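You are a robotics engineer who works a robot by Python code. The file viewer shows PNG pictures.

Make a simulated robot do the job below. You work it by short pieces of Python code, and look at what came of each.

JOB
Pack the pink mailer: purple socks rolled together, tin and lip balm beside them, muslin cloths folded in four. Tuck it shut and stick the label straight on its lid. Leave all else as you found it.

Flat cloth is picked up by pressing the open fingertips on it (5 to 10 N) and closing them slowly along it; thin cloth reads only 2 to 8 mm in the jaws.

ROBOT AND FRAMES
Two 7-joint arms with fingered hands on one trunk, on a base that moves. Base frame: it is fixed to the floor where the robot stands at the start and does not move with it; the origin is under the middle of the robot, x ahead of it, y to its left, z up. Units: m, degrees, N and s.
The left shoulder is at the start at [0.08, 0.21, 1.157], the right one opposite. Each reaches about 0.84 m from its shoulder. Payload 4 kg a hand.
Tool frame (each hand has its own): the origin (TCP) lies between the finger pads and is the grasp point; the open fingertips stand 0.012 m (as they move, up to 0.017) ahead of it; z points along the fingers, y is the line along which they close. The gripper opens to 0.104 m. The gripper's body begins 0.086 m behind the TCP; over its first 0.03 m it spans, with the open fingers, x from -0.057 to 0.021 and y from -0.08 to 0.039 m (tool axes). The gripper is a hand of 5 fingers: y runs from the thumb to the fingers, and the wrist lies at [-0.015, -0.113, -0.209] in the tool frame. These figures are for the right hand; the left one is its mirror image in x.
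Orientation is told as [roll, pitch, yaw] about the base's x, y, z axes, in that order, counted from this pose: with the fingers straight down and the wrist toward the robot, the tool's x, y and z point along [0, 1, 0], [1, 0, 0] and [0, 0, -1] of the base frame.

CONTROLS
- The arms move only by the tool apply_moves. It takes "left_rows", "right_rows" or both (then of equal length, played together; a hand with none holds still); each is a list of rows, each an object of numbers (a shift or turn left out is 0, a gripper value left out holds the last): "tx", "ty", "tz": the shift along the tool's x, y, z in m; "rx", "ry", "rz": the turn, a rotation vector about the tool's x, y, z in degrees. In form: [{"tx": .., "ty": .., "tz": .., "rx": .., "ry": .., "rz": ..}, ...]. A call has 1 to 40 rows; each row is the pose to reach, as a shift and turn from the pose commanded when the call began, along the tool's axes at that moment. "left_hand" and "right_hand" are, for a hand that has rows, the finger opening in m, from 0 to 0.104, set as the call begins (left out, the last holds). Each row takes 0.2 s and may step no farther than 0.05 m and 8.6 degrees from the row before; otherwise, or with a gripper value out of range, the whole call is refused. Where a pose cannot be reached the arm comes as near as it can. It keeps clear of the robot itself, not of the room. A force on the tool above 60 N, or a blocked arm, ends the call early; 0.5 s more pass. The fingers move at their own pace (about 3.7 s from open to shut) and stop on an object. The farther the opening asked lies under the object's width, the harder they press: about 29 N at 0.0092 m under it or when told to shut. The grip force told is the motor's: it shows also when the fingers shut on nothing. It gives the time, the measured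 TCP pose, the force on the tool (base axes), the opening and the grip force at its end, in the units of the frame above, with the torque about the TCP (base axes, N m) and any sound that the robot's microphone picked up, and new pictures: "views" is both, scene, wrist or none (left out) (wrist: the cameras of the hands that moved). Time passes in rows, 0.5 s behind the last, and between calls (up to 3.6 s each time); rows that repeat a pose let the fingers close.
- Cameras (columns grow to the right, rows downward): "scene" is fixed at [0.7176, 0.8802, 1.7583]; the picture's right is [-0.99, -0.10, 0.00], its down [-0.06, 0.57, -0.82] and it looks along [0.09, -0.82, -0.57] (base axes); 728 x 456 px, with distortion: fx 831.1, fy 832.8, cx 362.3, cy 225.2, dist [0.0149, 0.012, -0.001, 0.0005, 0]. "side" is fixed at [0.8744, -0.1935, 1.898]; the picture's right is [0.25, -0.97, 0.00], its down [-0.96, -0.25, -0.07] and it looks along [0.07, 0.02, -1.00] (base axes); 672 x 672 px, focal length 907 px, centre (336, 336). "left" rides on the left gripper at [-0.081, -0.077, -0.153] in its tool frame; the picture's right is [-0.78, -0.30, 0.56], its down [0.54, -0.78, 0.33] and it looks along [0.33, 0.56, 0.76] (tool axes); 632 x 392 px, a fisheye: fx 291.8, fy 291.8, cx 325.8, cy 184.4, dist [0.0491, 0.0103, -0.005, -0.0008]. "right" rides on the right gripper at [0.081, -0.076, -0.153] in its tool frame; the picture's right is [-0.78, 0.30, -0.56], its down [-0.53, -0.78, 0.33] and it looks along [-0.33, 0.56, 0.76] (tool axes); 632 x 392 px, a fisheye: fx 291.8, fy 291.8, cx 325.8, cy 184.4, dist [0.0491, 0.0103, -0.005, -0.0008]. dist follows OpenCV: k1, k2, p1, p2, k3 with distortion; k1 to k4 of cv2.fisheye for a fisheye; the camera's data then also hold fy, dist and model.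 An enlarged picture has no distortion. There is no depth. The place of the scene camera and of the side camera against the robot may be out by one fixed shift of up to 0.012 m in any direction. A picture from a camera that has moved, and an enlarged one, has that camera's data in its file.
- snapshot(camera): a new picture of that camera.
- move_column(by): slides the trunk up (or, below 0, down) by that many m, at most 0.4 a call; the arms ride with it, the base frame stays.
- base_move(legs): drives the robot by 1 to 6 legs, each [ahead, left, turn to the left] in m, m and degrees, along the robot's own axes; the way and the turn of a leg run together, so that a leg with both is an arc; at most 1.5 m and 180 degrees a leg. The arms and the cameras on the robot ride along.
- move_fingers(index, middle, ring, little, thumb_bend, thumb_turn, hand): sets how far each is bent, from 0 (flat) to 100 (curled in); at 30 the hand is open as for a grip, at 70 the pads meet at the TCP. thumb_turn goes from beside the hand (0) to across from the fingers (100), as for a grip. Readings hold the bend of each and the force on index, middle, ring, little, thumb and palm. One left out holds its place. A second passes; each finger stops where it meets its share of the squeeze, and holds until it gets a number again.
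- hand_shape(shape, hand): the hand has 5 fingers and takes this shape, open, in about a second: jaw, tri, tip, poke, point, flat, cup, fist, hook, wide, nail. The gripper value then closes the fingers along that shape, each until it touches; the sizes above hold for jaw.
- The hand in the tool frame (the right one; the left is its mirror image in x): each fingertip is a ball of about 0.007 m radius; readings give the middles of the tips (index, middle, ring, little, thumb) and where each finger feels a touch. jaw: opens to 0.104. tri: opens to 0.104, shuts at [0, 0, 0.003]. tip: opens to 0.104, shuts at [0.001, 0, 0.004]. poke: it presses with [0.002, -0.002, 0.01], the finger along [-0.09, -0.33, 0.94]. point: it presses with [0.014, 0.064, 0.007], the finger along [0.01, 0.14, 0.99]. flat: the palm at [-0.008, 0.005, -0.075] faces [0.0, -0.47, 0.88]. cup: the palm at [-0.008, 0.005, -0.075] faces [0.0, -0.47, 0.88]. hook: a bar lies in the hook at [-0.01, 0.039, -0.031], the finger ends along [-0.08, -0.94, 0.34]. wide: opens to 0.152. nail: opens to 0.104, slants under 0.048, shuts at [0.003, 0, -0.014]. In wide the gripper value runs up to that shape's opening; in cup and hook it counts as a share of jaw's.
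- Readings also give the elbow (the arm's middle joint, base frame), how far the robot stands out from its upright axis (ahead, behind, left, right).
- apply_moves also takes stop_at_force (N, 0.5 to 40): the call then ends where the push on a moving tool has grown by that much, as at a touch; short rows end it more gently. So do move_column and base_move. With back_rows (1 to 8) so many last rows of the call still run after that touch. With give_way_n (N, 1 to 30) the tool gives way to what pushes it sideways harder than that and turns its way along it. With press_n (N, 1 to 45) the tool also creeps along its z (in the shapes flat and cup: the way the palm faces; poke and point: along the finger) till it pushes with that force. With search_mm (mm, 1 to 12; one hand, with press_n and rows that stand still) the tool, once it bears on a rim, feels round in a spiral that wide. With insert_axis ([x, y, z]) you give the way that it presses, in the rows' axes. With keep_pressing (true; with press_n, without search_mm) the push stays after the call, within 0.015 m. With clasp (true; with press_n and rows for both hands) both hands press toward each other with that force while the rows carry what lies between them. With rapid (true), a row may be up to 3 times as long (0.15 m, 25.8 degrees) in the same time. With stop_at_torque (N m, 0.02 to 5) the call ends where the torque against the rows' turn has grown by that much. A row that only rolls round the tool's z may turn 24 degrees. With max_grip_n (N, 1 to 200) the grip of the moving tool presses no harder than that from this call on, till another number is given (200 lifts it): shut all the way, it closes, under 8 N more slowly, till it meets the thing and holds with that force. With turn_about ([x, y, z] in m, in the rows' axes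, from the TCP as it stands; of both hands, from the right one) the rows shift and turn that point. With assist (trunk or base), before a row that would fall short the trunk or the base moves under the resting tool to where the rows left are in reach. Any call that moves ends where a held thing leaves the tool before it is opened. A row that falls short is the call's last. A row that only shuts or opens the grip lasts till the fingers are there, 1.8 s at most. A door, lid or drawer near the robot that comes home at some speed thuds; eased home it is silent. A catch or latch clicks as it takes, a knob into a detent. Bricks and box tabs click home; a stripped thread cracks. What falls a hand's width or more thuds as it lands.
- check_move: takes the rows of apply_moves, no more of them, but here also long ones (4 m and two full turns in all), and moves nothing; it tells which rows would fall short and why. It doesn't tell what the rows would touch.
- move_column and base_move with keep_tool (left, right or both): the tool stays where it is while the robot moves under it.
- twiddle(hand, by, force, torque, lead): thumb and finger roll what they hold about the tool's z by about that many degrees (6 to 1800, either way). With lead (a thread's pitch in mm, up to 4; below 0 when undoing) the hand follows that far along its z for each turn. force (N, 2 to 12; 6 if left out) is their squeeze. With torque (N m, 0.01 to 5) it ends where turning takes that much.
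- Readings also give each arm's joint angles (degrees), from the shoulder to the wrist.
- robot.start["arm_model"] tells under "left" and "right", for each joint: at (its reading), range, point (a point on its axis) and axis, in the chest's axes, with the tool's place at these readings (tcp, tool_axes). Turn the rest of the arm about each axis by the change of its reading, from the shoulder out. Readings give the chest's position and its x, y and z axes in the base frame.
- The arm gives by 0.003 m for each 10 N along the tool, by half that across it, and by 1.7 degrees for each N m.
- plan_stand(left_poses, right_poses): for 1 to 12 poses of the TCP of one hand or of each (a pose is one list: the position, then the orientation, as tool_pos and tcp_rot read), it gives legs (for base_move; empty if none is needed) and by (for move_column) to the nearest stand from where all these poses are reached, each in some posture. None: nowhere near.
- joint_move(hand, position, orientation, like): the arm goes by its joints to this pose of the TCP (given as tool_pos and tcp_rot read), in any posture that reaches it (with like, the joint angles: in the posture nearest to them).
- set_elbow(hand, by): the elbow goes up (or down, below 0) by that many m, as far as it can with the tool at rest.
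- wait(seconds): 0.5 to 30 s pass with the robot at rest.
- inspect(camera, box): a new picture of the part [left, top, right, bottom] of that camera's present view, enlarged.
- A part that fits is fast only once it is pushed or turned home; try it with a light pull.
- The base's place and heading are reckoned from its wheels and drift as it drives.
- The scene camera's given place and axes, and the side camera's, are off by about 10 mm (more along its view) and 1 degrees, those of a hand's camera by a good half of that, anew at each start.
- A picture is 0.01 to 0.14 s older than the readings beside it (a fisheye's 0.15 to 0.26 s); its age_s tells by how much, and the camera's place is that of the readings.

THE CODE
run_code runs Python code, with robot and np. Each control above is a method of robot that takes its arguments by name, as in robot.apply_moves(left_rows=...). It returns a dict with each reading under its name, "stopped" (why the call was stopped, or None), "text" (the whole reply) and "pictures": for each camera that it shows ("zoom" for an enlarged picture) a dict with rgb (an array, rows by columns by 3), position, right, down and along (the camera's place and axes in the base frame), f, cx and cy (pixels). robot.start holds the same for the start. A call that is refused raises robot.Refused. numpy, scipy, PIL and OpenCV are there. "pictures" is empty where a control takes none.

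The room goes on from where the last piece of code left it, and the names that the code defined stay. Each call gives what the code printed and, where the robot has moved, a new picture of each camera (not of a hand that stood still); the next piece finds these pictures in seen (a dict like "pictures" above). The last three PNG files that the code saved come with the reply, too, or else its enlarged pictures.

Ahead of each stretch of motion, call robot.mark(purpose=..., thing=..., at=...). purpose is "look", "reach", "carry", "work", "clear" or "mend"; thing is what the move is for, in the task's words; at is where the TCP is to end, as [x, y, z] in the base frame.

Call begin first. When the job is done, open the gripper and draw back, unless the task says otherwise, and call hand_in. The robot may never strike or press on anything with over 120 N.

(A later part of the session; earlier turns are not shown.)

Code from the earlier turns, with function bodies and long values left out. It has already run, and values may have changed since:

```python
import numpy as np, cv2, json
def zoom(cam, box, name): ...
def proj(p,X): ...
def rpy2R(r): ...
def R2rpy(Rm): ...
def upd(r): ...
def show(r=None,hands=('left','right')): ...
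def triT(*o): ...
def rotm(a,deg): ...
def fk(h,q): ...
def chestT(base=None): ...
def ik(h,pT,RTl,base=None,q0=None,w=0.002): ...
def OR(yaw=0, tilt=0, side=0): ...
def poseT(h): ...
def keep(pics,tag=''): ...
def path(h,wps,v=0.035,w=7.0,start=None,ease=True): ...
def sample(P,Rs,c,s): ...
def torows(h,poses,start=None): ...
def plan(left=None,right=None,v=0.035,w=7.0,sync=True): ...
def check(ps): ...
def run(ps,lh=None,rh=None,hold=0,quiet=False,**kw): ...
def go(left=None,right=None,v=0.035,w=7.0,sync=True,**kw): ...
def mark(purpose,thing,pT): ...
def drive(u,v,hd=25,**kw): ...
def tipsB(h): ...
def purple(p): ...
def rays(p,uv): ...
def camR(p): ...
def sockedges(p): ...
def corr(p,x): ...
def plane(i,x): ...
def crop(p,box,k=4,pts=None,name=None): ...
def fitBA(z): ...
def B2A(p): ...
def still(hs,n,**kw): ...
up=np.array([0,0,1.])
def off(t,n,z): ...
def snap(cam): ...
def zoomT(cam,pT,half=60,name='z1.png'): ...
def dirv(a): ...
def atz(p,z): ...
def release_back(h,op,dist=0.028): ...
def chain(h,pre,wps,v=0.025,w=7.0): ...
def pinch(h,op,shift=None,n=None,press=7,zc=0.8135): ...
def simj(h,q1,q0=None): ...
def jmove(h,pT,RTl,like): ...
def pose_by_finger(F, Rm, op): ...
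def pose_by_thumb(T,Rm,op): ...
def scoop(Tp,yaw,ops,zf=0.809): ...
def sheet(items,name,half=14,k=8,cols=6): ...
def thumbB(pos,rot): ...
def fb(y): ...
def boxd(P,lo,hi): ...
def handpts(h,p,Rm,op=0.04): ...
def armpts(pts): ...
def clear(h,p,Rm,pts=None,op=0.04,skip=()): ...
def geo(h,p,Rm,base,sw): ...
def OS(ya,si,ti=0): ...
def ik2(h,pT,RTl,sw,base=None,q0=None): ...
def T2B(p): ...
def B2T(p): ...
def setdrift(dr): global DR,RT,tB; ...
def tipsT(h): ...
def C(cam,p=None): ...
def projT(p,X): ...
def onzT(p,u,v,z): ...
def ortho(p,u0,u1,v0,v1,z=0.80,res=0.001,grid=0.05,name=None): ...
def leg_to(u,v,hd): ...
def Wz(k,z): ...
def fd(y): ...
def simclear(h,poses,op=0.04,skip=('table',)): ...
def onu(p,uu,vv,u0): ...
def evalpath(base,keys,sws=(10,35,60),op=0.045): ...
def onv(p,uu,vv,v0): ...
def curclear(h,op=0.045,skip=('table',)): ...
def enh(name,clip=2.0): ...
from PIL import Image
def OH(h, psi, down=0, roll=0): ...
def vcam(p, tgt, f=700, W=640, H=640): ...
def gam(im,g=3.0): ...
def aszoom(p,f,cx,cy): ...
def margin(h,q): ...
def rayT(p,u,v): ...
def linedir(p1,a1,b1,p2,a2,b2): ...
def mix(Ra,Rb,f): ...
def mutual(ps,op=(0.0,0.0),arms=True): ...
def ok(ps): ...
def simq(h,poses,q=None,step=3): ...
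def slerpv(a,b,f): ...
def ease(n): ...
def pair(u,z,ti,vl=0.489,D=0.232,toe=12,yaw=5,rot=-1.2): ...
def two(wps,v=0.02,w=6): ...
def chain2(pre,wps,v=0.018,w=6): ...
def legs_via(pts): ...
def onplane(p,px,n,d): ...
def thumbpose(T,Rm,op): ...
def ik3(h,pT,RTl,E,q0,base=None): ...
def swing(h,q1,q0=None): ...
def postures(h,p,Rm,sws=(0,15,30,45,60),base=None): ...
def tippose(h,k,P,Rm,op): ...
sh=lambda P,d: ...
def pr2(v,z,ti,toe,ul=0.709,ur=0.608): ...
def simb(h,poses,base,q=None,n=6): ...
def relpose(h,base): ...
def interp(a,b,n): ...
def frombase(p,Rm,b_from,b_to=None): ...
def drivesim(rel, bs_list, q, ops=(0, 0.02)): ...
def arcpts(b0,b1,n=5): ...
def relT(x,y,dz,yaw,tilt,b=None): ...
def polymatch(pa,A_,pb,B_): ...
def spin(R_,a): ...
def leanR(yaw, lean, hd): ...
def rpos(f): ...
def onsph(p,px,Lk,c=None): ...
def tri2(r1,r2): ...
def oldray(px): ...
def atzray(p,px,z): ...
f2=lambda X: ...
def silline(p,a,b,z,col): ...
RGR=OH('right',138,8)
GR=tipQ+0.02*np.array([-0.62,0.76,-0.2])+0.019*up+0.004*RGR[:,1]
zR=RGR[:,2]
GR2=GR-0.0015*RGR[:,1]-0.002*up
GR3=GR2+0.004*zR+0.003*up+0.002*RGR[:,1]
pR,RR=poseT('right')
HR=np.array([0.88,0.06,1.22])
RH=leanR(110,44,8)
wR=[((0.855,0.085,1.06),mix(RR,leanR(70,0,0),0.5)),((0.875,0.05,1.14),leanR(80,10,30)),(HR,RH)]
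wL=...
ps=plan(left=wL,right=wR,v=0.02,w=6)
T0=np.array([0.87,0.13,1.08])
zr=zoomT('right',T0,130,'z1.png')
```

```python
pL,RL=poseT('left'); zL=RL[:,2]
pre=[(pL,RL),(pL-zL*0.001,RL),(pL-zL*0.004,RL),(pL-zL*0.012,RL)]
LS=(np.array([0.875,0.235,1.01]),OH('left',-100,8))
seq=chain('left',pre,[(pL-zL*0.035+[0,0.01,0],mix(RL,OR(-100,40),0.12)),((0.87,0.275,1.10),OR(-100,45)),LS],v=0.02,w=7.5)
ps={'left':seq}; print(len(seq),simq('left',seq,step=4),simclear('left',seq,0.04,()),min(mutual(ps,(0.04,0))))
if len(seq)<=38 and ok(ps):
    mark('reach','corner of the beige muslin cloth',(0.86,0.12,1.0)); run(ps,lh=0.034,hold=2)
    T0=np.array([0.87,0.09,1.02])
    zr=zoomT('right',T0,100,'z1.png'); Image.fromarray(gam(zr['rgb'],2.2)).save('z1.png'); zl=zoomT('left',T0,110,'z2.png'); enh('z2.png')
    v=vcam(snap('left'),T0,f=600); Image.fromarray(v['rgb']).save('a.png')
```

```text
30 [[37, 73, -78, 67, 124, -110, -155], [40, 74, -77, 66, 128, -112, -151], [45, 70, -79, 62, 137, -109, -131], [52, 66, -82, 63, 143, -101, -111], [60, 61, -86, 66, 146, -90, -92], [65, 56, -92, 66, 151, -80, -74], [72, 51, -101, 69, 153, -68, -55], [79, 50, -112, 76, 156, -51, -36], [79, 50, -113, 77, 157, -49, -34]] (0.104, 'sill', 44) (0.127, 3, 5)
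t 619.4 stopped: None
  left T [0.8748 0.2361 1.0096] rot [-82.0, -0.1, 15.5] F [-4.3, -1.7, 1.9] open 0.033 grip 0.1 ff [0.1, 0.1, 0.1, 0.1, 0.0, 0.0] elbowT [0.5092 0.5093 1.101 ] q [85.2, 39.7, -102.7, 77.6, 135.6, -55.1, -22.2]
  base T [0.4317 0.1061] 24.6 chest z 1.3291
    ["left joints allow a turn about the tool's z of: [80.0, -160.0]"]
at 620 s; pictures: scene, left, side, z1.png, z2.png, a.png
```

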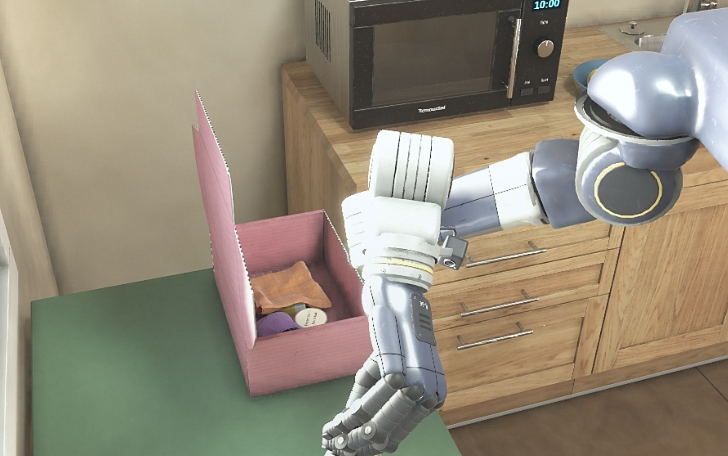

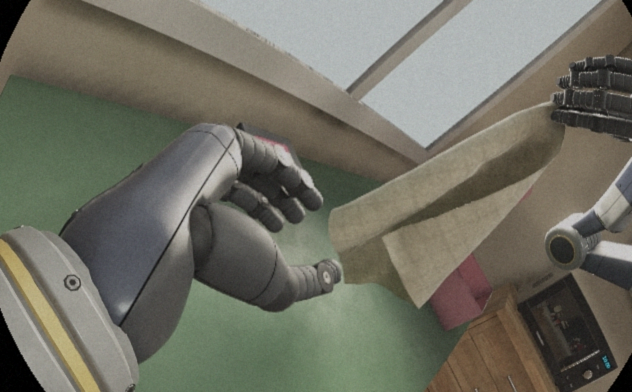

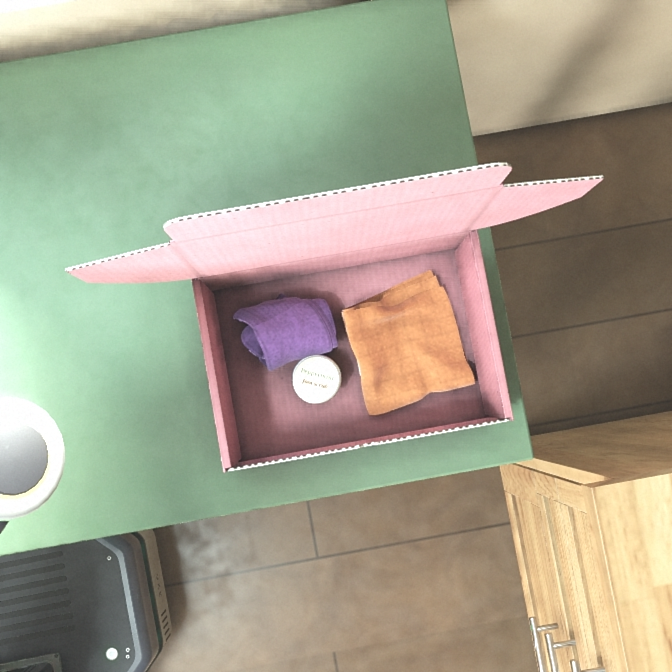

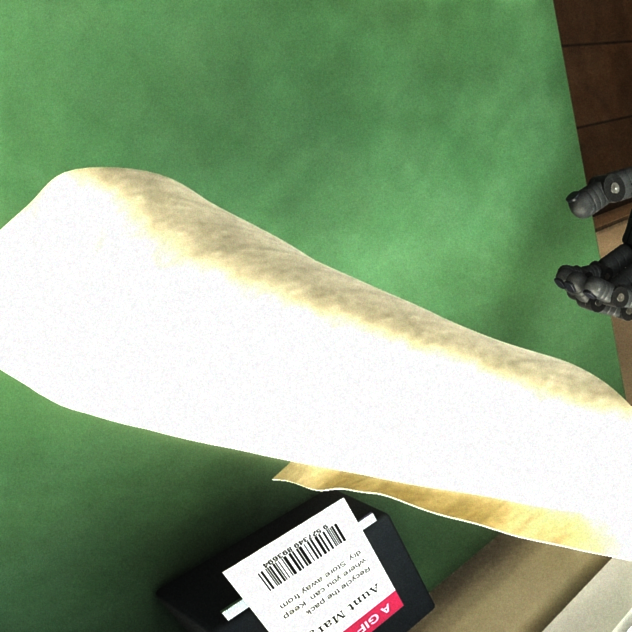

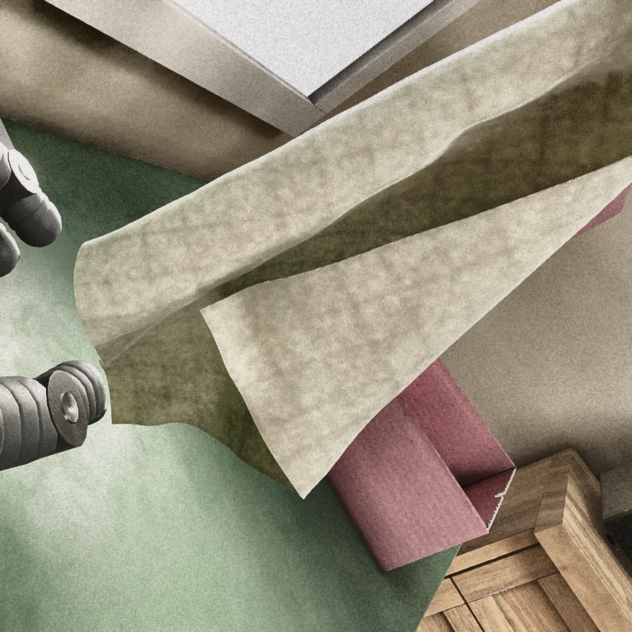

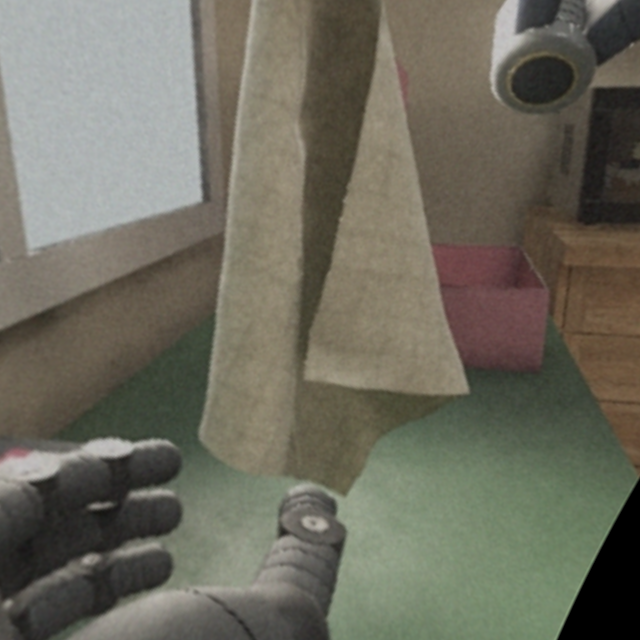

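```python
pR,RR=poseT('right'); zlA=zl; holdA=(pR.copy(),RR.copy())
for px,Ls in [((200,310),(0.245,0.252,0.26)),((222,360),(0.247,0.254,0.262)),((250,410),(0.249,0.256,0.264)),((305,497),(0.26,0.267,0.275))]:
    o,d=rayT(zl,*px); b=(o-pR)@d; cl=np.linalg.norm(o-d*b-pR); out=[]
    for Lk in Ls:
        disc=b*b-((o-pR)@(o-pR)-Lk**2); out.append(((o+d*(-b-np.sqrt(disc))).round(3).tolist(),(o+d*(-b+np.sqrt(disc))).round(3).tolist()) if disc>0 else None)
    print(px,round(cl,3),(o-d*b).round(3),out)
print(o,'other corner',triT((zl,100,360),(zr,272,480)))
z=zoomT('left',(0.87,0.09,0.99),60,'z2.png'); enh('z2.png'); zlA2=z
```

```text
(200, 310) 0.226 [0.866 0.148 1.012] [([0.849, 0.232, 1.048], [0.883, 0.063, 0.975]), ([0.846, 0.248, 1.055], [0.886, 0.048, 0.968]), ([0.843, 0.263, 1.062], [0.89, 0.033, 0.961])]
(222, 360) 0.23 [0.847 0.149 1.01 ] [([0.837, 0.23, 1.046], [0.857, 0.068, 0.974]), ([0.835, 0.247, 1.053], [0.859, 0.052, 0.967]), ([0.833, 0.263, 1.061], [0.86, 0.036, 0.959])]
(250, 410) 0.234 [0.827 0.151 1.011] [([0.824, 0.229, 1.046], [0.831, 0.072, 0.976]), ([0.824, 0.246, 1.053], [0.831, 0.055, 0.968]), ([0.823, 0.263, 1.061], [0.832, 0.038, 0.961])]
(305, 497) 0.241 [0.797 0.157 1.015] [([0.805, 0.247, 1.055], [0.789, 0.066, 0.976]), ([0.807, 0.262, 1.062], [0.787, 0.051, 0.969]), ([0.808, 0.278, 1.068], [0.786, 0.035, 0.962])]
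[0.8179 0.3841 1.1147] other corner (array([0.9208, 0.0473, 0.9143]), [0.032, 0.032])
at 620 s; pictures: z2.png
```

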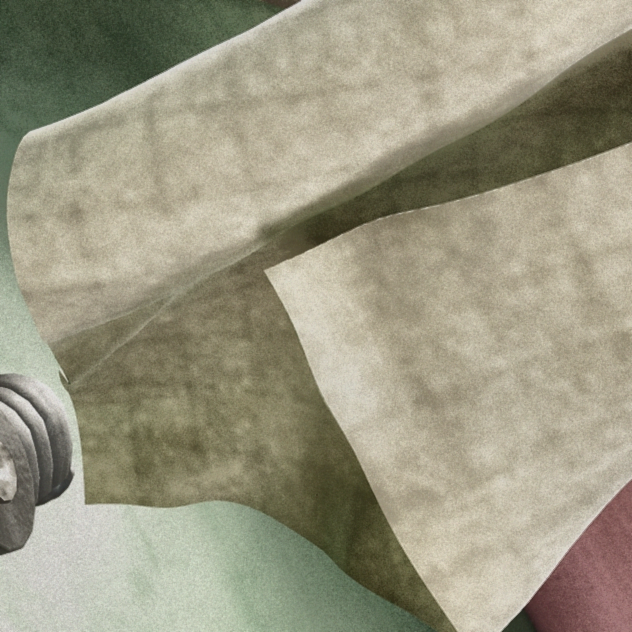

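```python
n=12; HR2=np.array([0.895,0.065,1.225])
seqR=[(pR+(HR2-pR)*f,leanR(110+32*f,44+10*f,8+56*f)) for f in ease(n)]
ps={'right':seqR}; print(seqR[-1][1].round(2),simq('right',seqR),simclear('right',seqR,0.0,()))
print('far corner',onsph(zr,(272,480),0.255,pR),projT(zl,onsph(zr,(272,480),0.255,pR)))
if ok(ps):
    mark('work','beige muslin cloth',HR2); run(ps,hold=4)
    T0=np.array([0.88,0.08,1.02])
    zr=zoomT('right',T0,100,'z1.png'); Image.fromarray(gam(zr['rgb'],2.2)).save('z1.png'); zl=zoomT('left',T0,90,'z2.png'); enh('z2.png')
    v=vcam(snap('left'),T0,f=600); Image.fromarray(v['rgb']).save('a.png')
```

```text
[[-0.44 -0.83  0.35]
 [-0.43  0.54  0.73]
 [-0.79  0.17 -0.59]] [[35, 63, -52, 116, 74, -84, -62], [37, 58, -49, 111, 84, -83, -79], [37, 56, -45, 102, 95, -86, -95], [33, 56, -43, 91, 106, -91, -107], [31, 57, -42, 85, 111, -95, -112]] (0.112, 'wingL', 43)
far corner [0.9255 0.0332 0.9702] [[180.4624 246.6064]]
t 623.3 stopped: None
  right T [0.8949 0.0645 1.2255] rot [-53.6, -9.7, 171.8] F [-0.9, -1.2, 0.9] open 0.0 grip 12.3 ff [0.0, 0.0, 0.1, 0.0, 0.1, 0.0] elbowT [ 0.7058 -0.2482  1.155 ] q [31.8, 57.2, -42.1, 85.8, 110.7, -94.5, -112.1]
  base T [0.4317 0.1061] 24.6 chest z 1.3304
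    ["right joints allow a turn about the tool's z of: [240.0, -90.0]"]
at 628 s; pictures: scene, right, side, z1.png, z2.png, a.png
```

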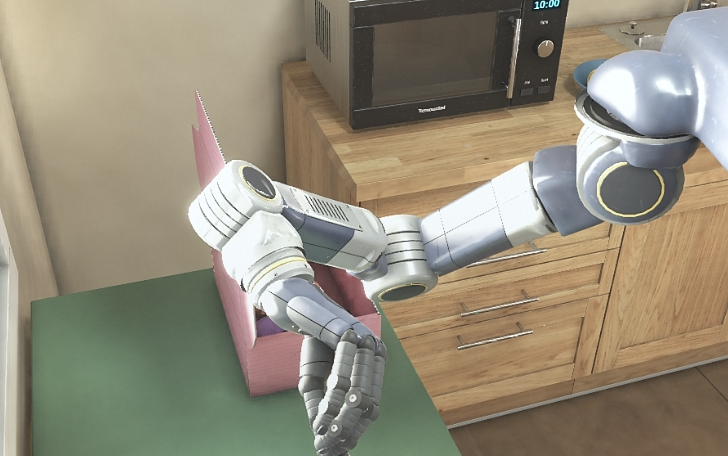

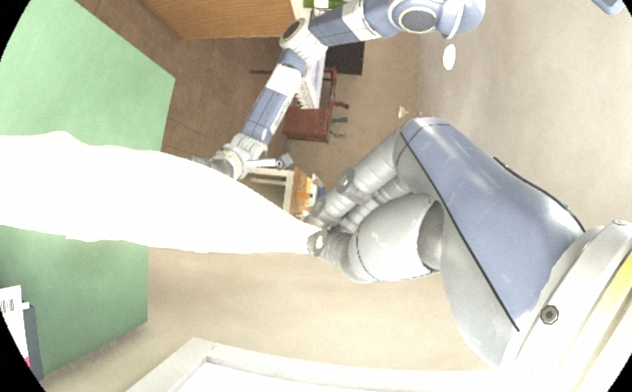

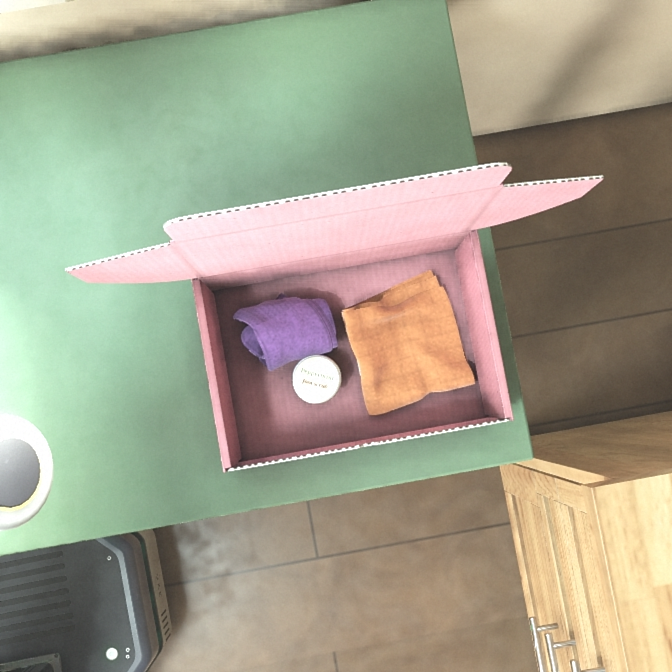

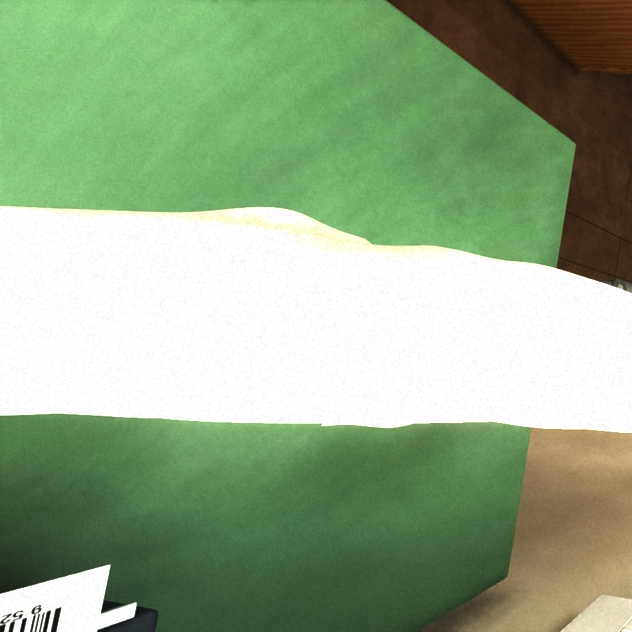

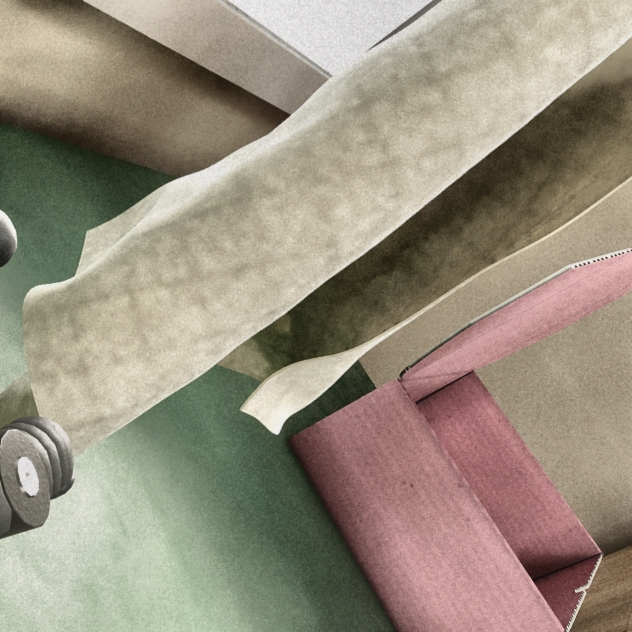

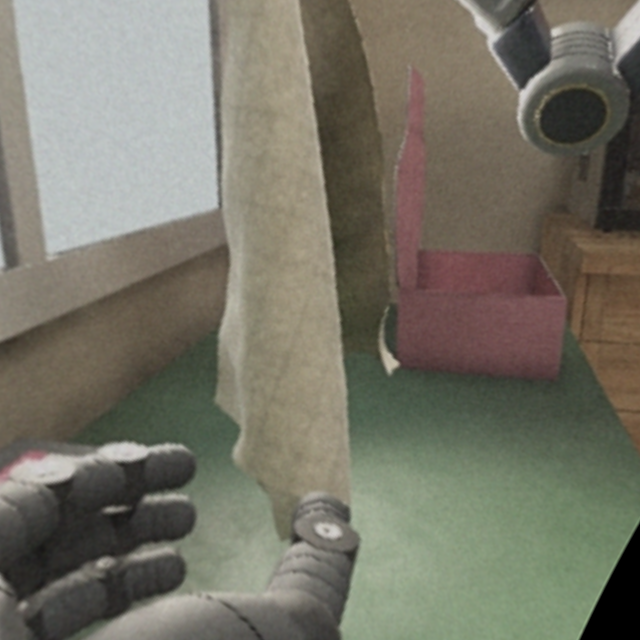

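```python
pR,RR=poseT('right'); print(B2T(zl['position']),B2T(zr['position']))
im=gam(zr['rgb'],2.2).copy()
for px,col in [((240,410),(255,0,0)),((277,433),(0,0,255)),((360,347),(255,0,255)),((72,452),(0,160,160)),((87,231),(255,128,0))]:
    o,d=rayT(zl,*px)
    for v in np.arange(-0.04,0.2,0.02):
        X=o+d*(v-o[1])/d[1]; u_,v_=projT(zr,X)[0]; cv2.circle(im,(int(u_),int(v_)),2,col,-1); cv2.putText(im,f'{v:.2f}',(int(u_)-10,int(v_)-5),0,0.3,col,1)
    print(px,[(round(v,2),(o+d*(v-o[1])/d[1]).round(3).tolist(),round(float(np.linalg.norm(o+d*(v-o[1])/d[1]-pR)),3)) for v in (0.0,0.03,0.06,0.09,0.12,0.15)])
Image.fromarray(im).save('a.png')
zl2=C('left',zoom('left',[370,240,430,300],'z2.png')); enh('z2.png')
zr2=C('right',zoom('right',[25,105,105,185],'z1.png')); Image.fromarray(gam(zr2['rgb'],3)).save('z1.png'); Image.open('a.png').save('a.png')
```

```text
[0.8179 0.3841 1.1148] [ 0.868  -0.1195  1.2406]
(240, 410) [(0.0, [0.863, 0.0, 0.952], 0.283), (0.03, [0.86, 0.03, 0.965], 0.265), (0.06, [0.856, 0.06, 0.978], 0.251), (0.09, [0.853, 0.09, 0.99], 0.24), (0.12, [0.849, 0.12, 1.003], 0.234), (0.15, [0.846, 0.15, 1.016], 0.232)]
(277, 433) [(0.0, [0.847, 0.0, 0.962], 0.275), (0.03, [0.845, 0.03, 0.974], 0.259), (0.06, [0.843, 0.06, 0.986], 0.245), (0.09, [0.84, 0.09, 0.998], 0.235), (0.12, [0.838, 0.12, 1.01], 0.23), (0.15, [0.836, 0.15, 1.022], 0.229)]
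(360, 347) [(0.0, [0.861, 0.0, 1.014], 0.224), (0.03, [0.857, 0.03, 1.022], 0.21), (0.06, [0.854, 0.06, 1.03], 0.2), (0.09, [0.851, 0.09, 1.038], 0.195), (0.12, [0.847, 0.12, 1.045], 0.194), (0.15, [0.844, 0.15, 1.053], 0.199)]
(72, 452) [(0.0, [0.887, 0.0, 0.86], 0.371), (0.03, [0.882, 0.03, 0.88], 0.347), (0.06, [0.876, 0.06, 0.9], 0.326), (0.09, [0.871, 0.09, 0.92], 0.308), (0.12, [0.866, 0.12, 0.94], 0.293), (0.15, [0.86, 0.15, 0.96], 0.281)]
(87, 231) [(0.0, [0.978, 0.0, 0.927], 0.317), (0.03, [0.966, 0.03, 0.942], 0.295), (0.06, [0.953, 0.06, 0.956], 0.275), (0.09, [0.941, 0.09, 0.971], 0.26), (0.12, [0.928, 0.12, 0.986], 0.248), (0.15, [0.916, 0.15, 1.0], 0.242)]
at 632 s; pictures: z2.png, z1.png, a.png
```

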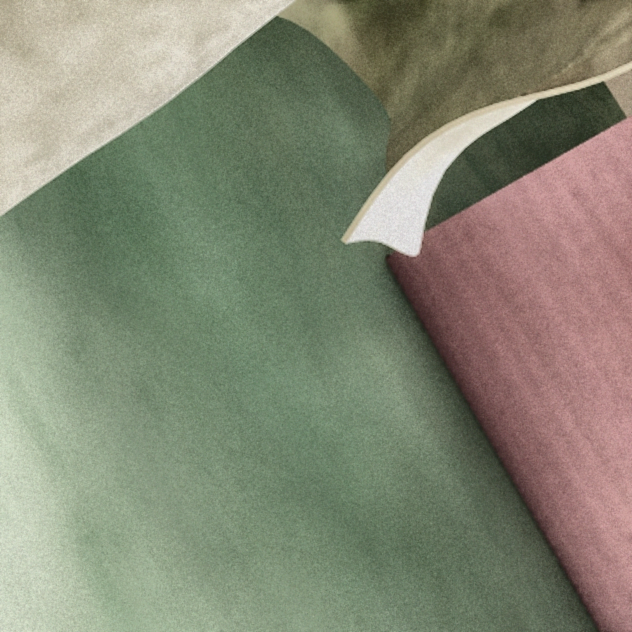

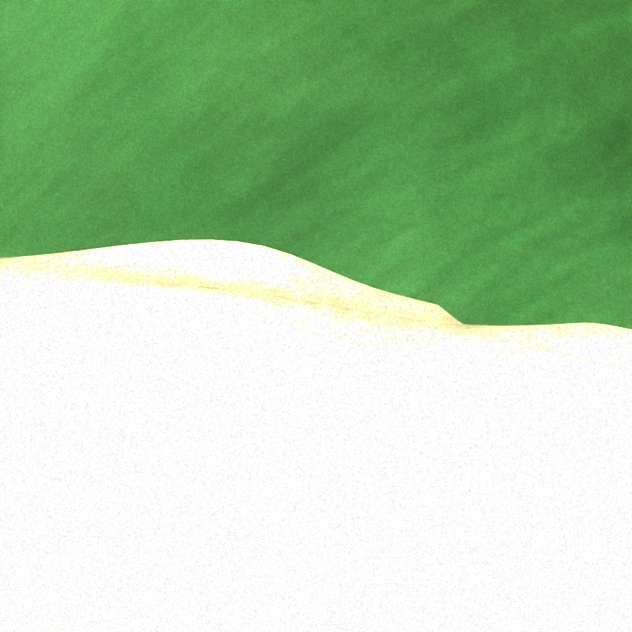

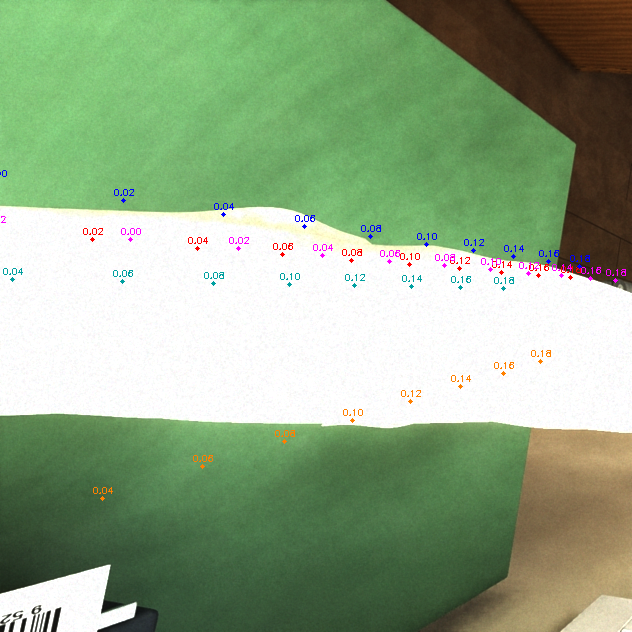

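```python
mark('reach','corner of the beige muslin cloth',(0.84,0.07,1.005))
r=upd(robot.set_elbow(hand='left',by=-0.07)); show(r,['left'])
pL,RL=poseT('left'); n=7; HR3=np.array([0.905,0.075,1.225])
seqR=[(pR+(HR3-pR)*f,leanR(142-4*f,54,64+12*f)) for f in ease(n)]
LS=(np.array([0.84,0.205,1.01]),OH('left',-94,6))
seqL=[(pL+(LS[0]-pL)*f,mix(RL,LS[1],f)) for f in ease(n)]
ps={'left':seqL,'right':seqR}; print(simq('right',seqR),simq('left',seqL))
if ok(ps):
    run(ps,hold=4)
    T0=np.array([0.87,0.08,1.01])
    zr=zoomT('right',T0,60,'z1.png'); Image.fromarray(gam(zr['rgb'],2.2)).save('z1.png'); zl=zoomT('left',T0,65,'z2.png'); enh('z2.png')
    v=vcam(snap('left'),T0,f=600); Image.fromarray(v['rgb']).save('a.png')
```

```text
t 633.2 stopped: None
  left T [0.8742 0.2348 1.0099] rot [-82.0, -0.1, 15.4] F [-4.3, -1.4, 1.6] open 0.033 grip 0.0 ff [0.0, 0.0, 0.0, 0.0, 0.1, 0.1] elbowT [0.5051 0.3831 1.038 ] q [79.7, 14.6, -65.6, 77.5, 98.3, -77.7, -10.0]
  base T [0.4317 0.1061] 24.6 chest z 1.33
[[31, 58, -42, 84, 111, -95, -112], [29, 58, -42, 78, 115, -96, -112], [27, 59, -41, 73, 118, -97, -110], [27, 59, -41, 73, 118, -97, -110]] [[80, 13, -66, 78, 97, -77, -10], [89, 1, -64, 84, 86, -84, -9], [90, -10, -55, 88, 77, -90, -11], [90, -10, -55, 88, 77, -90, -11]]
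t 635.9 stopped: None
  left T [0.8403 0.2051 1.0097] rot [-83.8, 0.3, 21.1] F [-4.0, -0.3, 0.1] open 0.033 grip 0.1 ff [0.1, 0.1, 0.1, 0.0, 0.1, 0.0] elbowT [0.4904 0.2552 1.035 ] q [87.1, -9.1, -52.6, 88.6, 77.7, -89.8, -10.5]
  right T [0.9048 0.0751 1.2246] rot [-50.7, -21.9, 173.8] F [-1.3, -2.9, -0.6] open 0.0 grip 12.3 ff [0.0, 0.1, 0.1, 0.0, 0.2, 0.1] elbowT [ 0.7206 -0.2353  1.162 ] q [27.4, 59.0, -42.3, 74.6, 118.1, -96.3, -110.3]
  base T [0.4317 0.1061] 24.6 chest z 1.3292
    ["left joints allow a turn about the tool's z of: [100.0, -190.0]", "right joints allow a turn about the tool's z of: [250.0, -80.0]"]
at 637 s; pictures: scene, right, left, side, z1.png, z2.png, a.png
```

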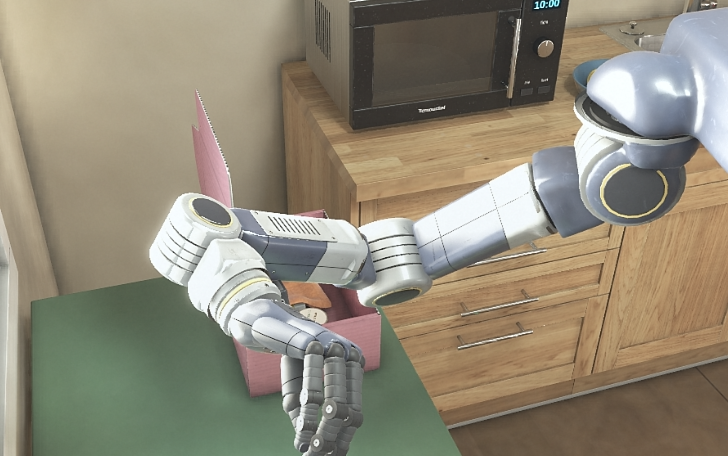

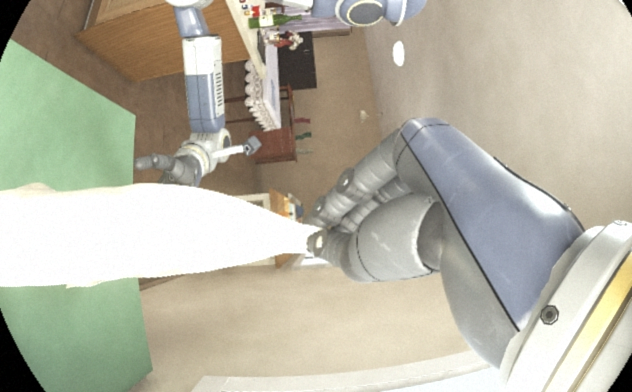

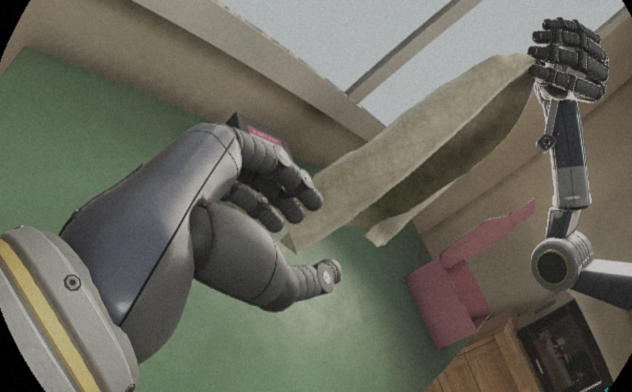

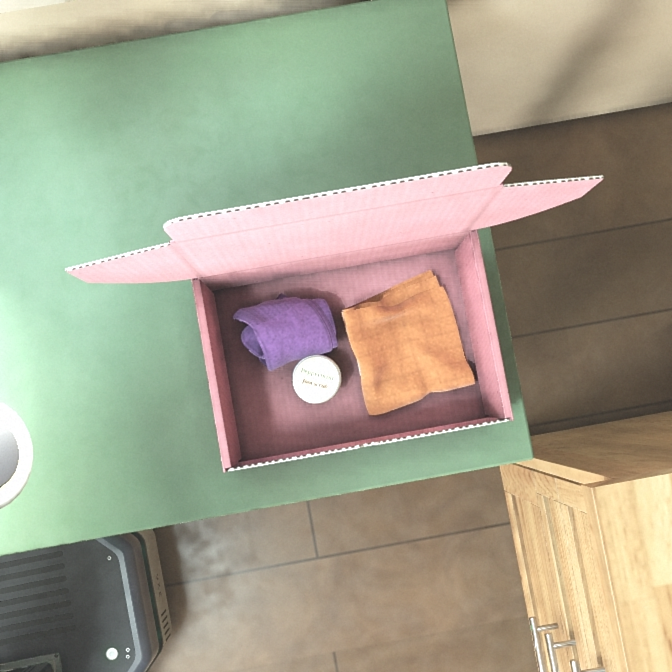

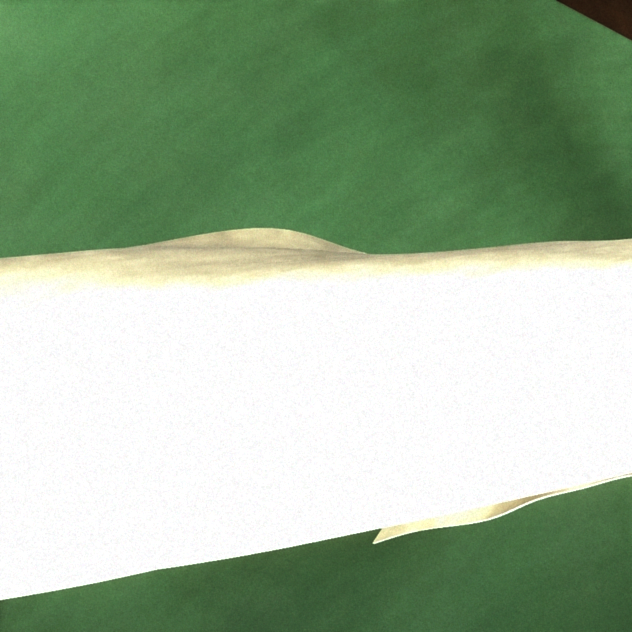

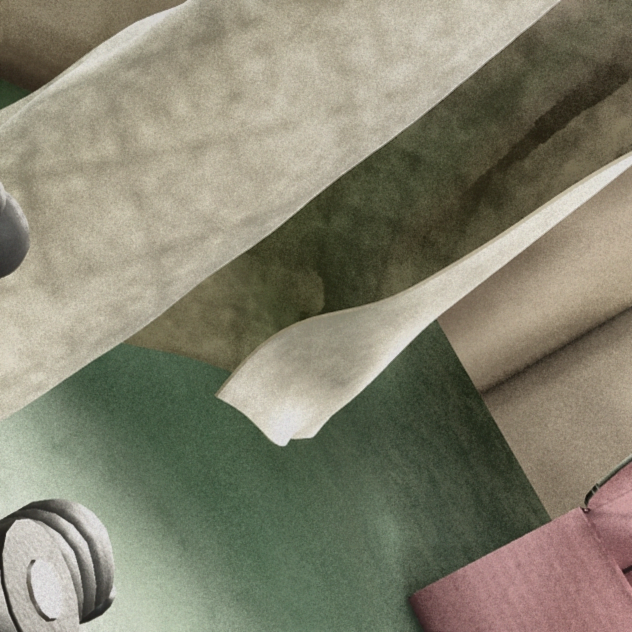

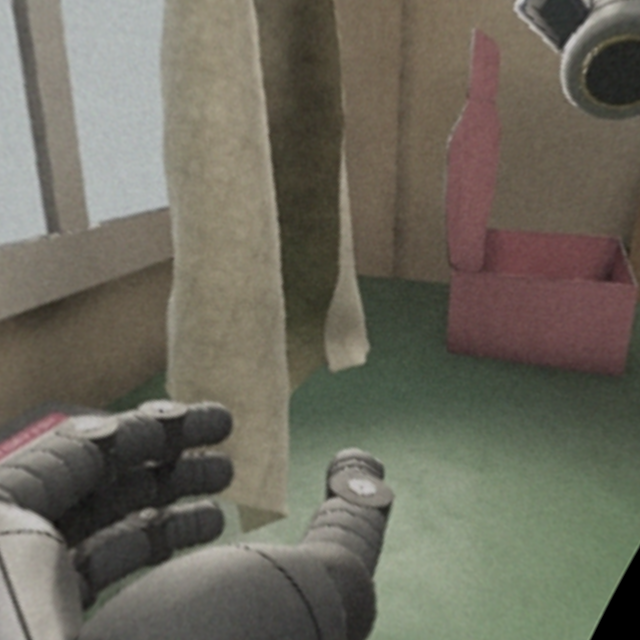

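```python
pR2=poseT('right')[0]
def movedray(p,px,dp): o,d=rayT(p,*px); return o+dp,d
print('stereo',tri2(movedray(zl2,(343,240),pR2-pR),rayT(zl,217,397)), tri2(movedray(zl2,(415,255),pR2-pR),rayT(zl,283,445)))
for px in [(217,397),(283,445),(290,325),(400,293),(130,338),(260,240),(0,418)]:
    o,d=rayT(zl,*px); print(px,[((o+d*(v-o[1])/d[1]).round(3).tolist(),round(float(np.linalg.norm(o+d*(v-o[1])/d[1]-pR2)),3)) for v in (0.06,0.08,0.10,0.12,0.14)])
o,d=rayT(zl,283,445); print([ (round(v,3),projT(zr,o+d*(v-o[1])/d[1])[0].round(0).tolist()) for v in (0.04,0.05,0.06,0.07)])
o,d=rayT(zl,217,397); print([ (round(v,3),projT(zr,o+d*(v-o[1])/d[1])[0].round(0).tolist()) for v in (0.07,0.08,0.09,0.1)])
```

```text
stereo (array([0.849, 0.12 , 1.002]), np.float64(0.002)) (array([0.846, 0.076, 0.992]), np.float64(0.0031))
(217, 397) [([0.869, 0.06, 0.972], 0.255), ([0.863, 0.08, 0.982], 0.247), ([0.856, 0.1, 0.991], 0.24), ([0.849, 0.12, 1.001], 0.235), ([0.842, 0.14, 1.01], 0.232)]
(283, 445) [([0.851, 0.06, 0.983], 0.248), ([0.845, 0.08, 0.992], 0.241), ([0.839, 0.1, 1.0], 0.235), ([0.834, 0.12, 1.009], 0.231), ([0.828, 0.14, 1.018], 0.23)]
(290, 325) [([0.875, 0.06, 0.998], 0.229), ([0.868, 0.08, 1.006], 0.222), ([0.86, 0.1, 1.014], 0.217), ([0.853, 0.12, 1.022], 0.214), ([0.846, 0.14, 1.029], 0.214)]
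(400, 293) [([0.867, 0.06, 1.026], 0.202), ([0.86, 0.08, 1.032], 0.198), ([0.853, 0.1, 1.038], 0.195), ([0.847, 0.12, 1.044], 0.195), ([0.84, 0.14, 1.05], 0.198)]
(130, 338) [([0.896, 0.06, 0.956], 0.269), ([0.887, 0.08, 0.967], 0.258), ([0.879, 0.1, 0.978], 0.25), ([0.87, 0.12, 0.988], 0.243), ([0.861, 0.14, 0.999], 0.239)]
(260, 240) [([0.898, 0.06, 1.002], 0.224), ([0.889, 0.08, 1.009], 0.216), ([0.88, 0.1, 1.017], 0.211), ([0.871, 0.12, 1.024], 0.208), ([0.863, 0.14, 1.032], 0.208)]
(0, 418) [([0.898, 0.06, 0.908], 0.317), ([0.889, 0.08, 0.922], 0.303), ([0.881, 0.1, 0.936], 0.291), ([0.872, 0.12, 0.95], 0.28), ([0.863, 0.14, 0.964], 0.272)]
[(0.04, [43.0, 255.0]), (0.05, [131.0, 245.0]), (0.06, [208.0, 236.0]), (0.07, [276.0, 228.0])]
[(0.07, [236.0, 296.0]), (0.08, [301.0, 283.0]), (0.09, [359.0, 272.0]), (0.1, [411.0, 261.0])]
at 637 s; pictures: none, as the robot has not moved
```

```python
zlB=zl; RGL=OH('left',-80,4)
pre=tippose('left',0,(0.858,0.142,1.017),RGL,0.027); print(pre[0])
fin=tippose('left',0,(0.874,0.072,1.013),RGL,0.027); print(fin[0])
full=plan(left=[pre,fin],v=0.015); print(simq('left',full['left']))
if ok(full):
    run(plan(left=[pre],v=0.015,w=4),lh=0.027,hold=1)
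    zl=zoomT('left',(0.86,0.095,1.0),60,'z2.png'); enh('z2.png')
    o,d=rayT(zlB,217,397); print([ (round(v,3),projT(zl,o+d*(v-o[1])/d[1])[0].round(0).tolist()) for v in (0.07,0.08,0.09,0.1,0.11,0.12)])
```

```text
[0.837  0.1428 1.0113]
[0.853  0.0728 1.0073]
[[87, -12, -51, 90, 76, -89, -11], [82, -30, -41, 97, 68, -84, -18], [81, -37, -43, 96, 66, -77, -23], [81, -40, -46, 94, 64, -71, -26], [81, -40, -46, 94, 64, -71, -26]]
t 638.9 stopped: None
  left T [0.8374 0.1429 1.0118] rot [-86.1, 0.0, 35.4] F [-4.7, -1.1, -0.6] open 0.0269 grip 0.0 ff [0.0, 0.0, 0.0, 0.0, 0.1, 0.0] elbowT [0.4682 0.1375 1.089 ] q [81.2, -33.9, -38.6, 97.9, 68.0, -82.1, -20.7]
  base T [0.4317 0.1061] 24.6 chest z 1.3292
    ["left joints allow a turn about the tool's z of: [60.0, -80.0]"]
[(0.07, [297.0, 380.0]), (0.08, [286.0, 368.0]), (0.09, [274.0, 355.0]), (0.1, [261.0, 342.0]), (0.11, [246.0, 327.0]), (0.12, [230.0, 310.0])]
at 641 s; pictures: scene, left, side, z2.png
```

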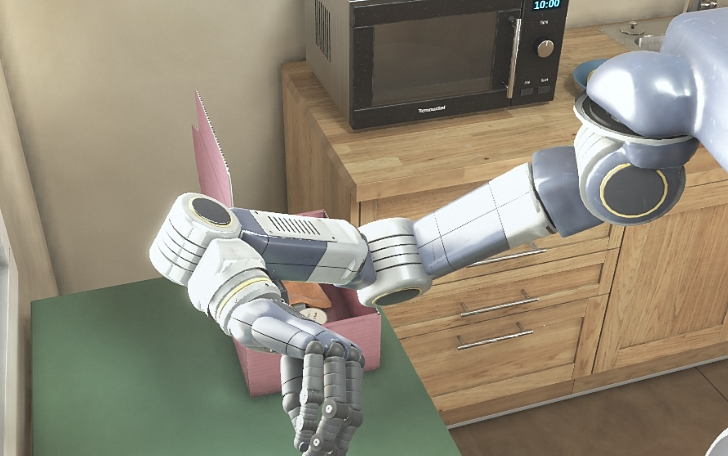

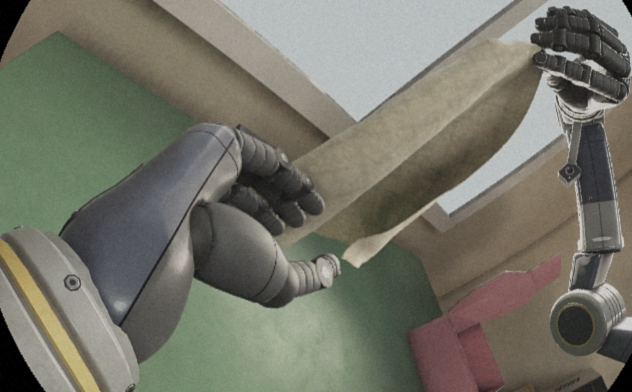

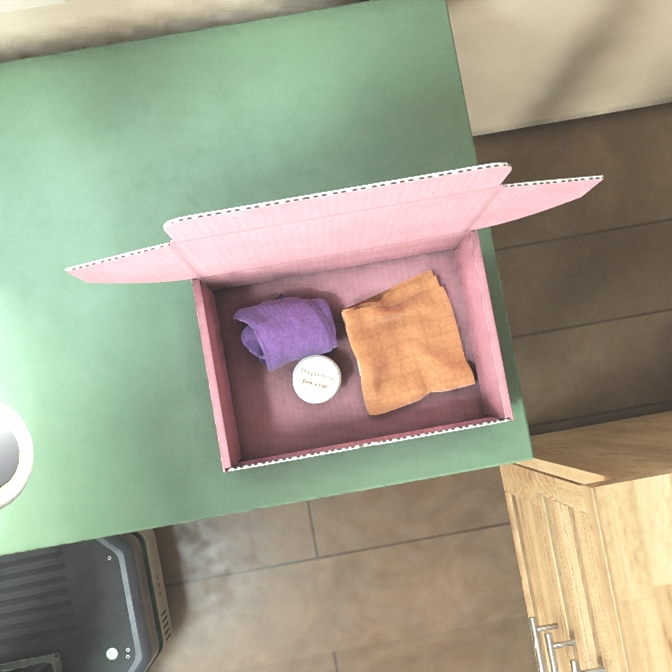

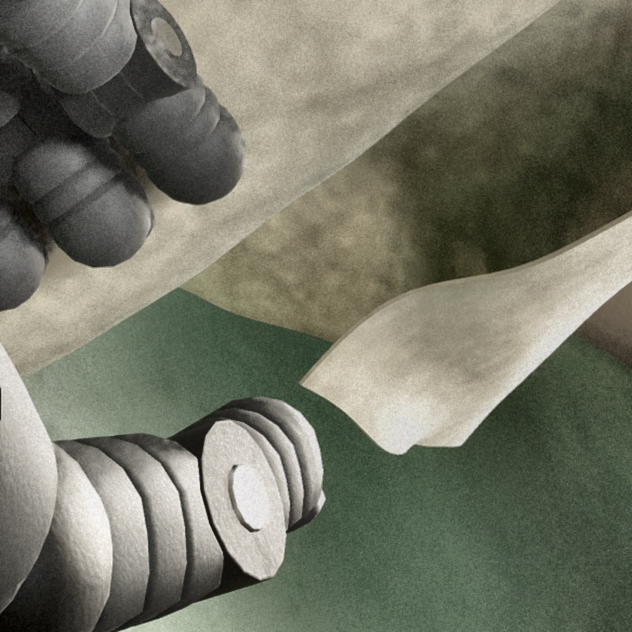

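```python
for a,b in [((217,397),(299,383)),((283,445),(400,453)),((313,437),(460,445)),((290,325),(410,292)),((400,293),(540,257))]:
    X,e=triT((zlB,*a),(zl,*b)); print(a,X.round(4),e,np.linalg.norm(X-pR2).round(3),projT(zr,X).round(0))
# crest silhouette planes
for p,a,b in[(zlB,(130,338),(260,240)),(zl,(180,288),(360,160))]:
    o,d1=rayT(p,*a); _,d2=rayT(p,*b); nn=np.cross(d1,d2)
    print([round(float((o@nn-nn[1]*v-nn[2]*1.0)/nn[0]),4) for v in (0.06,0.08,0.1,0.12,0.14)])
print(tipsT('left').round(3))
```

```text
(217, 397) [0.8667 0.0677 0.9758] [0.0001, 0.0001] 0.252 [[220. 299.]]
(283, 445) [0.8542 0.0485 0.9794] [0.0017, 0.0017] 0.252 [[125. 248.]]
(313, 437) [0.8554 0.0373 0.9846] [0.0033, 0.0033] 0.248 [[ 71. 247.]]
(290, 325) [0.8742 0.062  0.9998] [0.0007, 0.0007] 0.227 [[279. 320.]]
(400, 293) [0.8661 0.0618 1.0267] [0.0001, 0.0001] 0.202 [[381. 280.]]
[0.8977, 0.8886, 0.8795, 0.8704, 0.8613]
[0.9088, 0.8919, 0.875, 0.858, 0.8411]
[[0.858 0.142 1.017]
 [0.859 0.143 1.   ]
 [0.859 0.149 0.985]
 [0.858 0.161 0.969]
 [0.816 0.136 1.011]]
at 641 s; pictures: none, as the robot has not moved
```

```python
wp=[tippose('left',0,P,OH('left',h_,0),0.027) for P,h_ in [((0.868,0.105,1.008),-80),((0.880,0.076,1.004),-81),((0.886,0.059,1.003),-86),((0.885,0.044,1.003),-94)]]
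ps=plan(left=wp,v=0.011,w=4); print(len(ps['left']),simq('left',ps['left']),wp[-1][0])
if ok(ps):
    mark('reach','corner of the beige muslin cloth',wp[-1][0]); run(ps,hold=1)
    zl=zoomT('left',wp[-1][0],60,'z2.png'); enh('z2.png'); zr=zoomT('right',wp[-1][0],55,'z1.png'); Image.fromarray(gam(zr['rgb'],2.2)).save('z1.png')
```

```text
11 [[81, -34, -40, 97, 68, -81, -21], [82, -36, -43, 91, 69, -78, -25], [84, -37, -48, 88, 68, -74, -27], [91, -30, -62, 81, 67, -77, -22], [93, -29, -65, 80, 66, -78, -21]] [0.8648 0.0494 0.997 ]
t 643.2 stopped: None
  left T [0.8646 0.0502 0.9975] rot [-89.9, -0.2, 20.9] F [-5.8, -1.1, 0.4] open 0.0269 grip 0.2 ff [0.0, 0.0, 0.0, 0.0, 0.1, 0.0] elbowT [0.498 0.161 1.071] q [92.7, -28.8, -64.9, 80.4, 66.9, -78.2, -21.1]
  base T [0.4317 0.1061] 24.6 chest z 1.3295
    ["left joints allow a turn about the tool's z of: [30.0, -60.0]"]
at 644 s; pictures: scene, left, side, z2.png, z1.png
```

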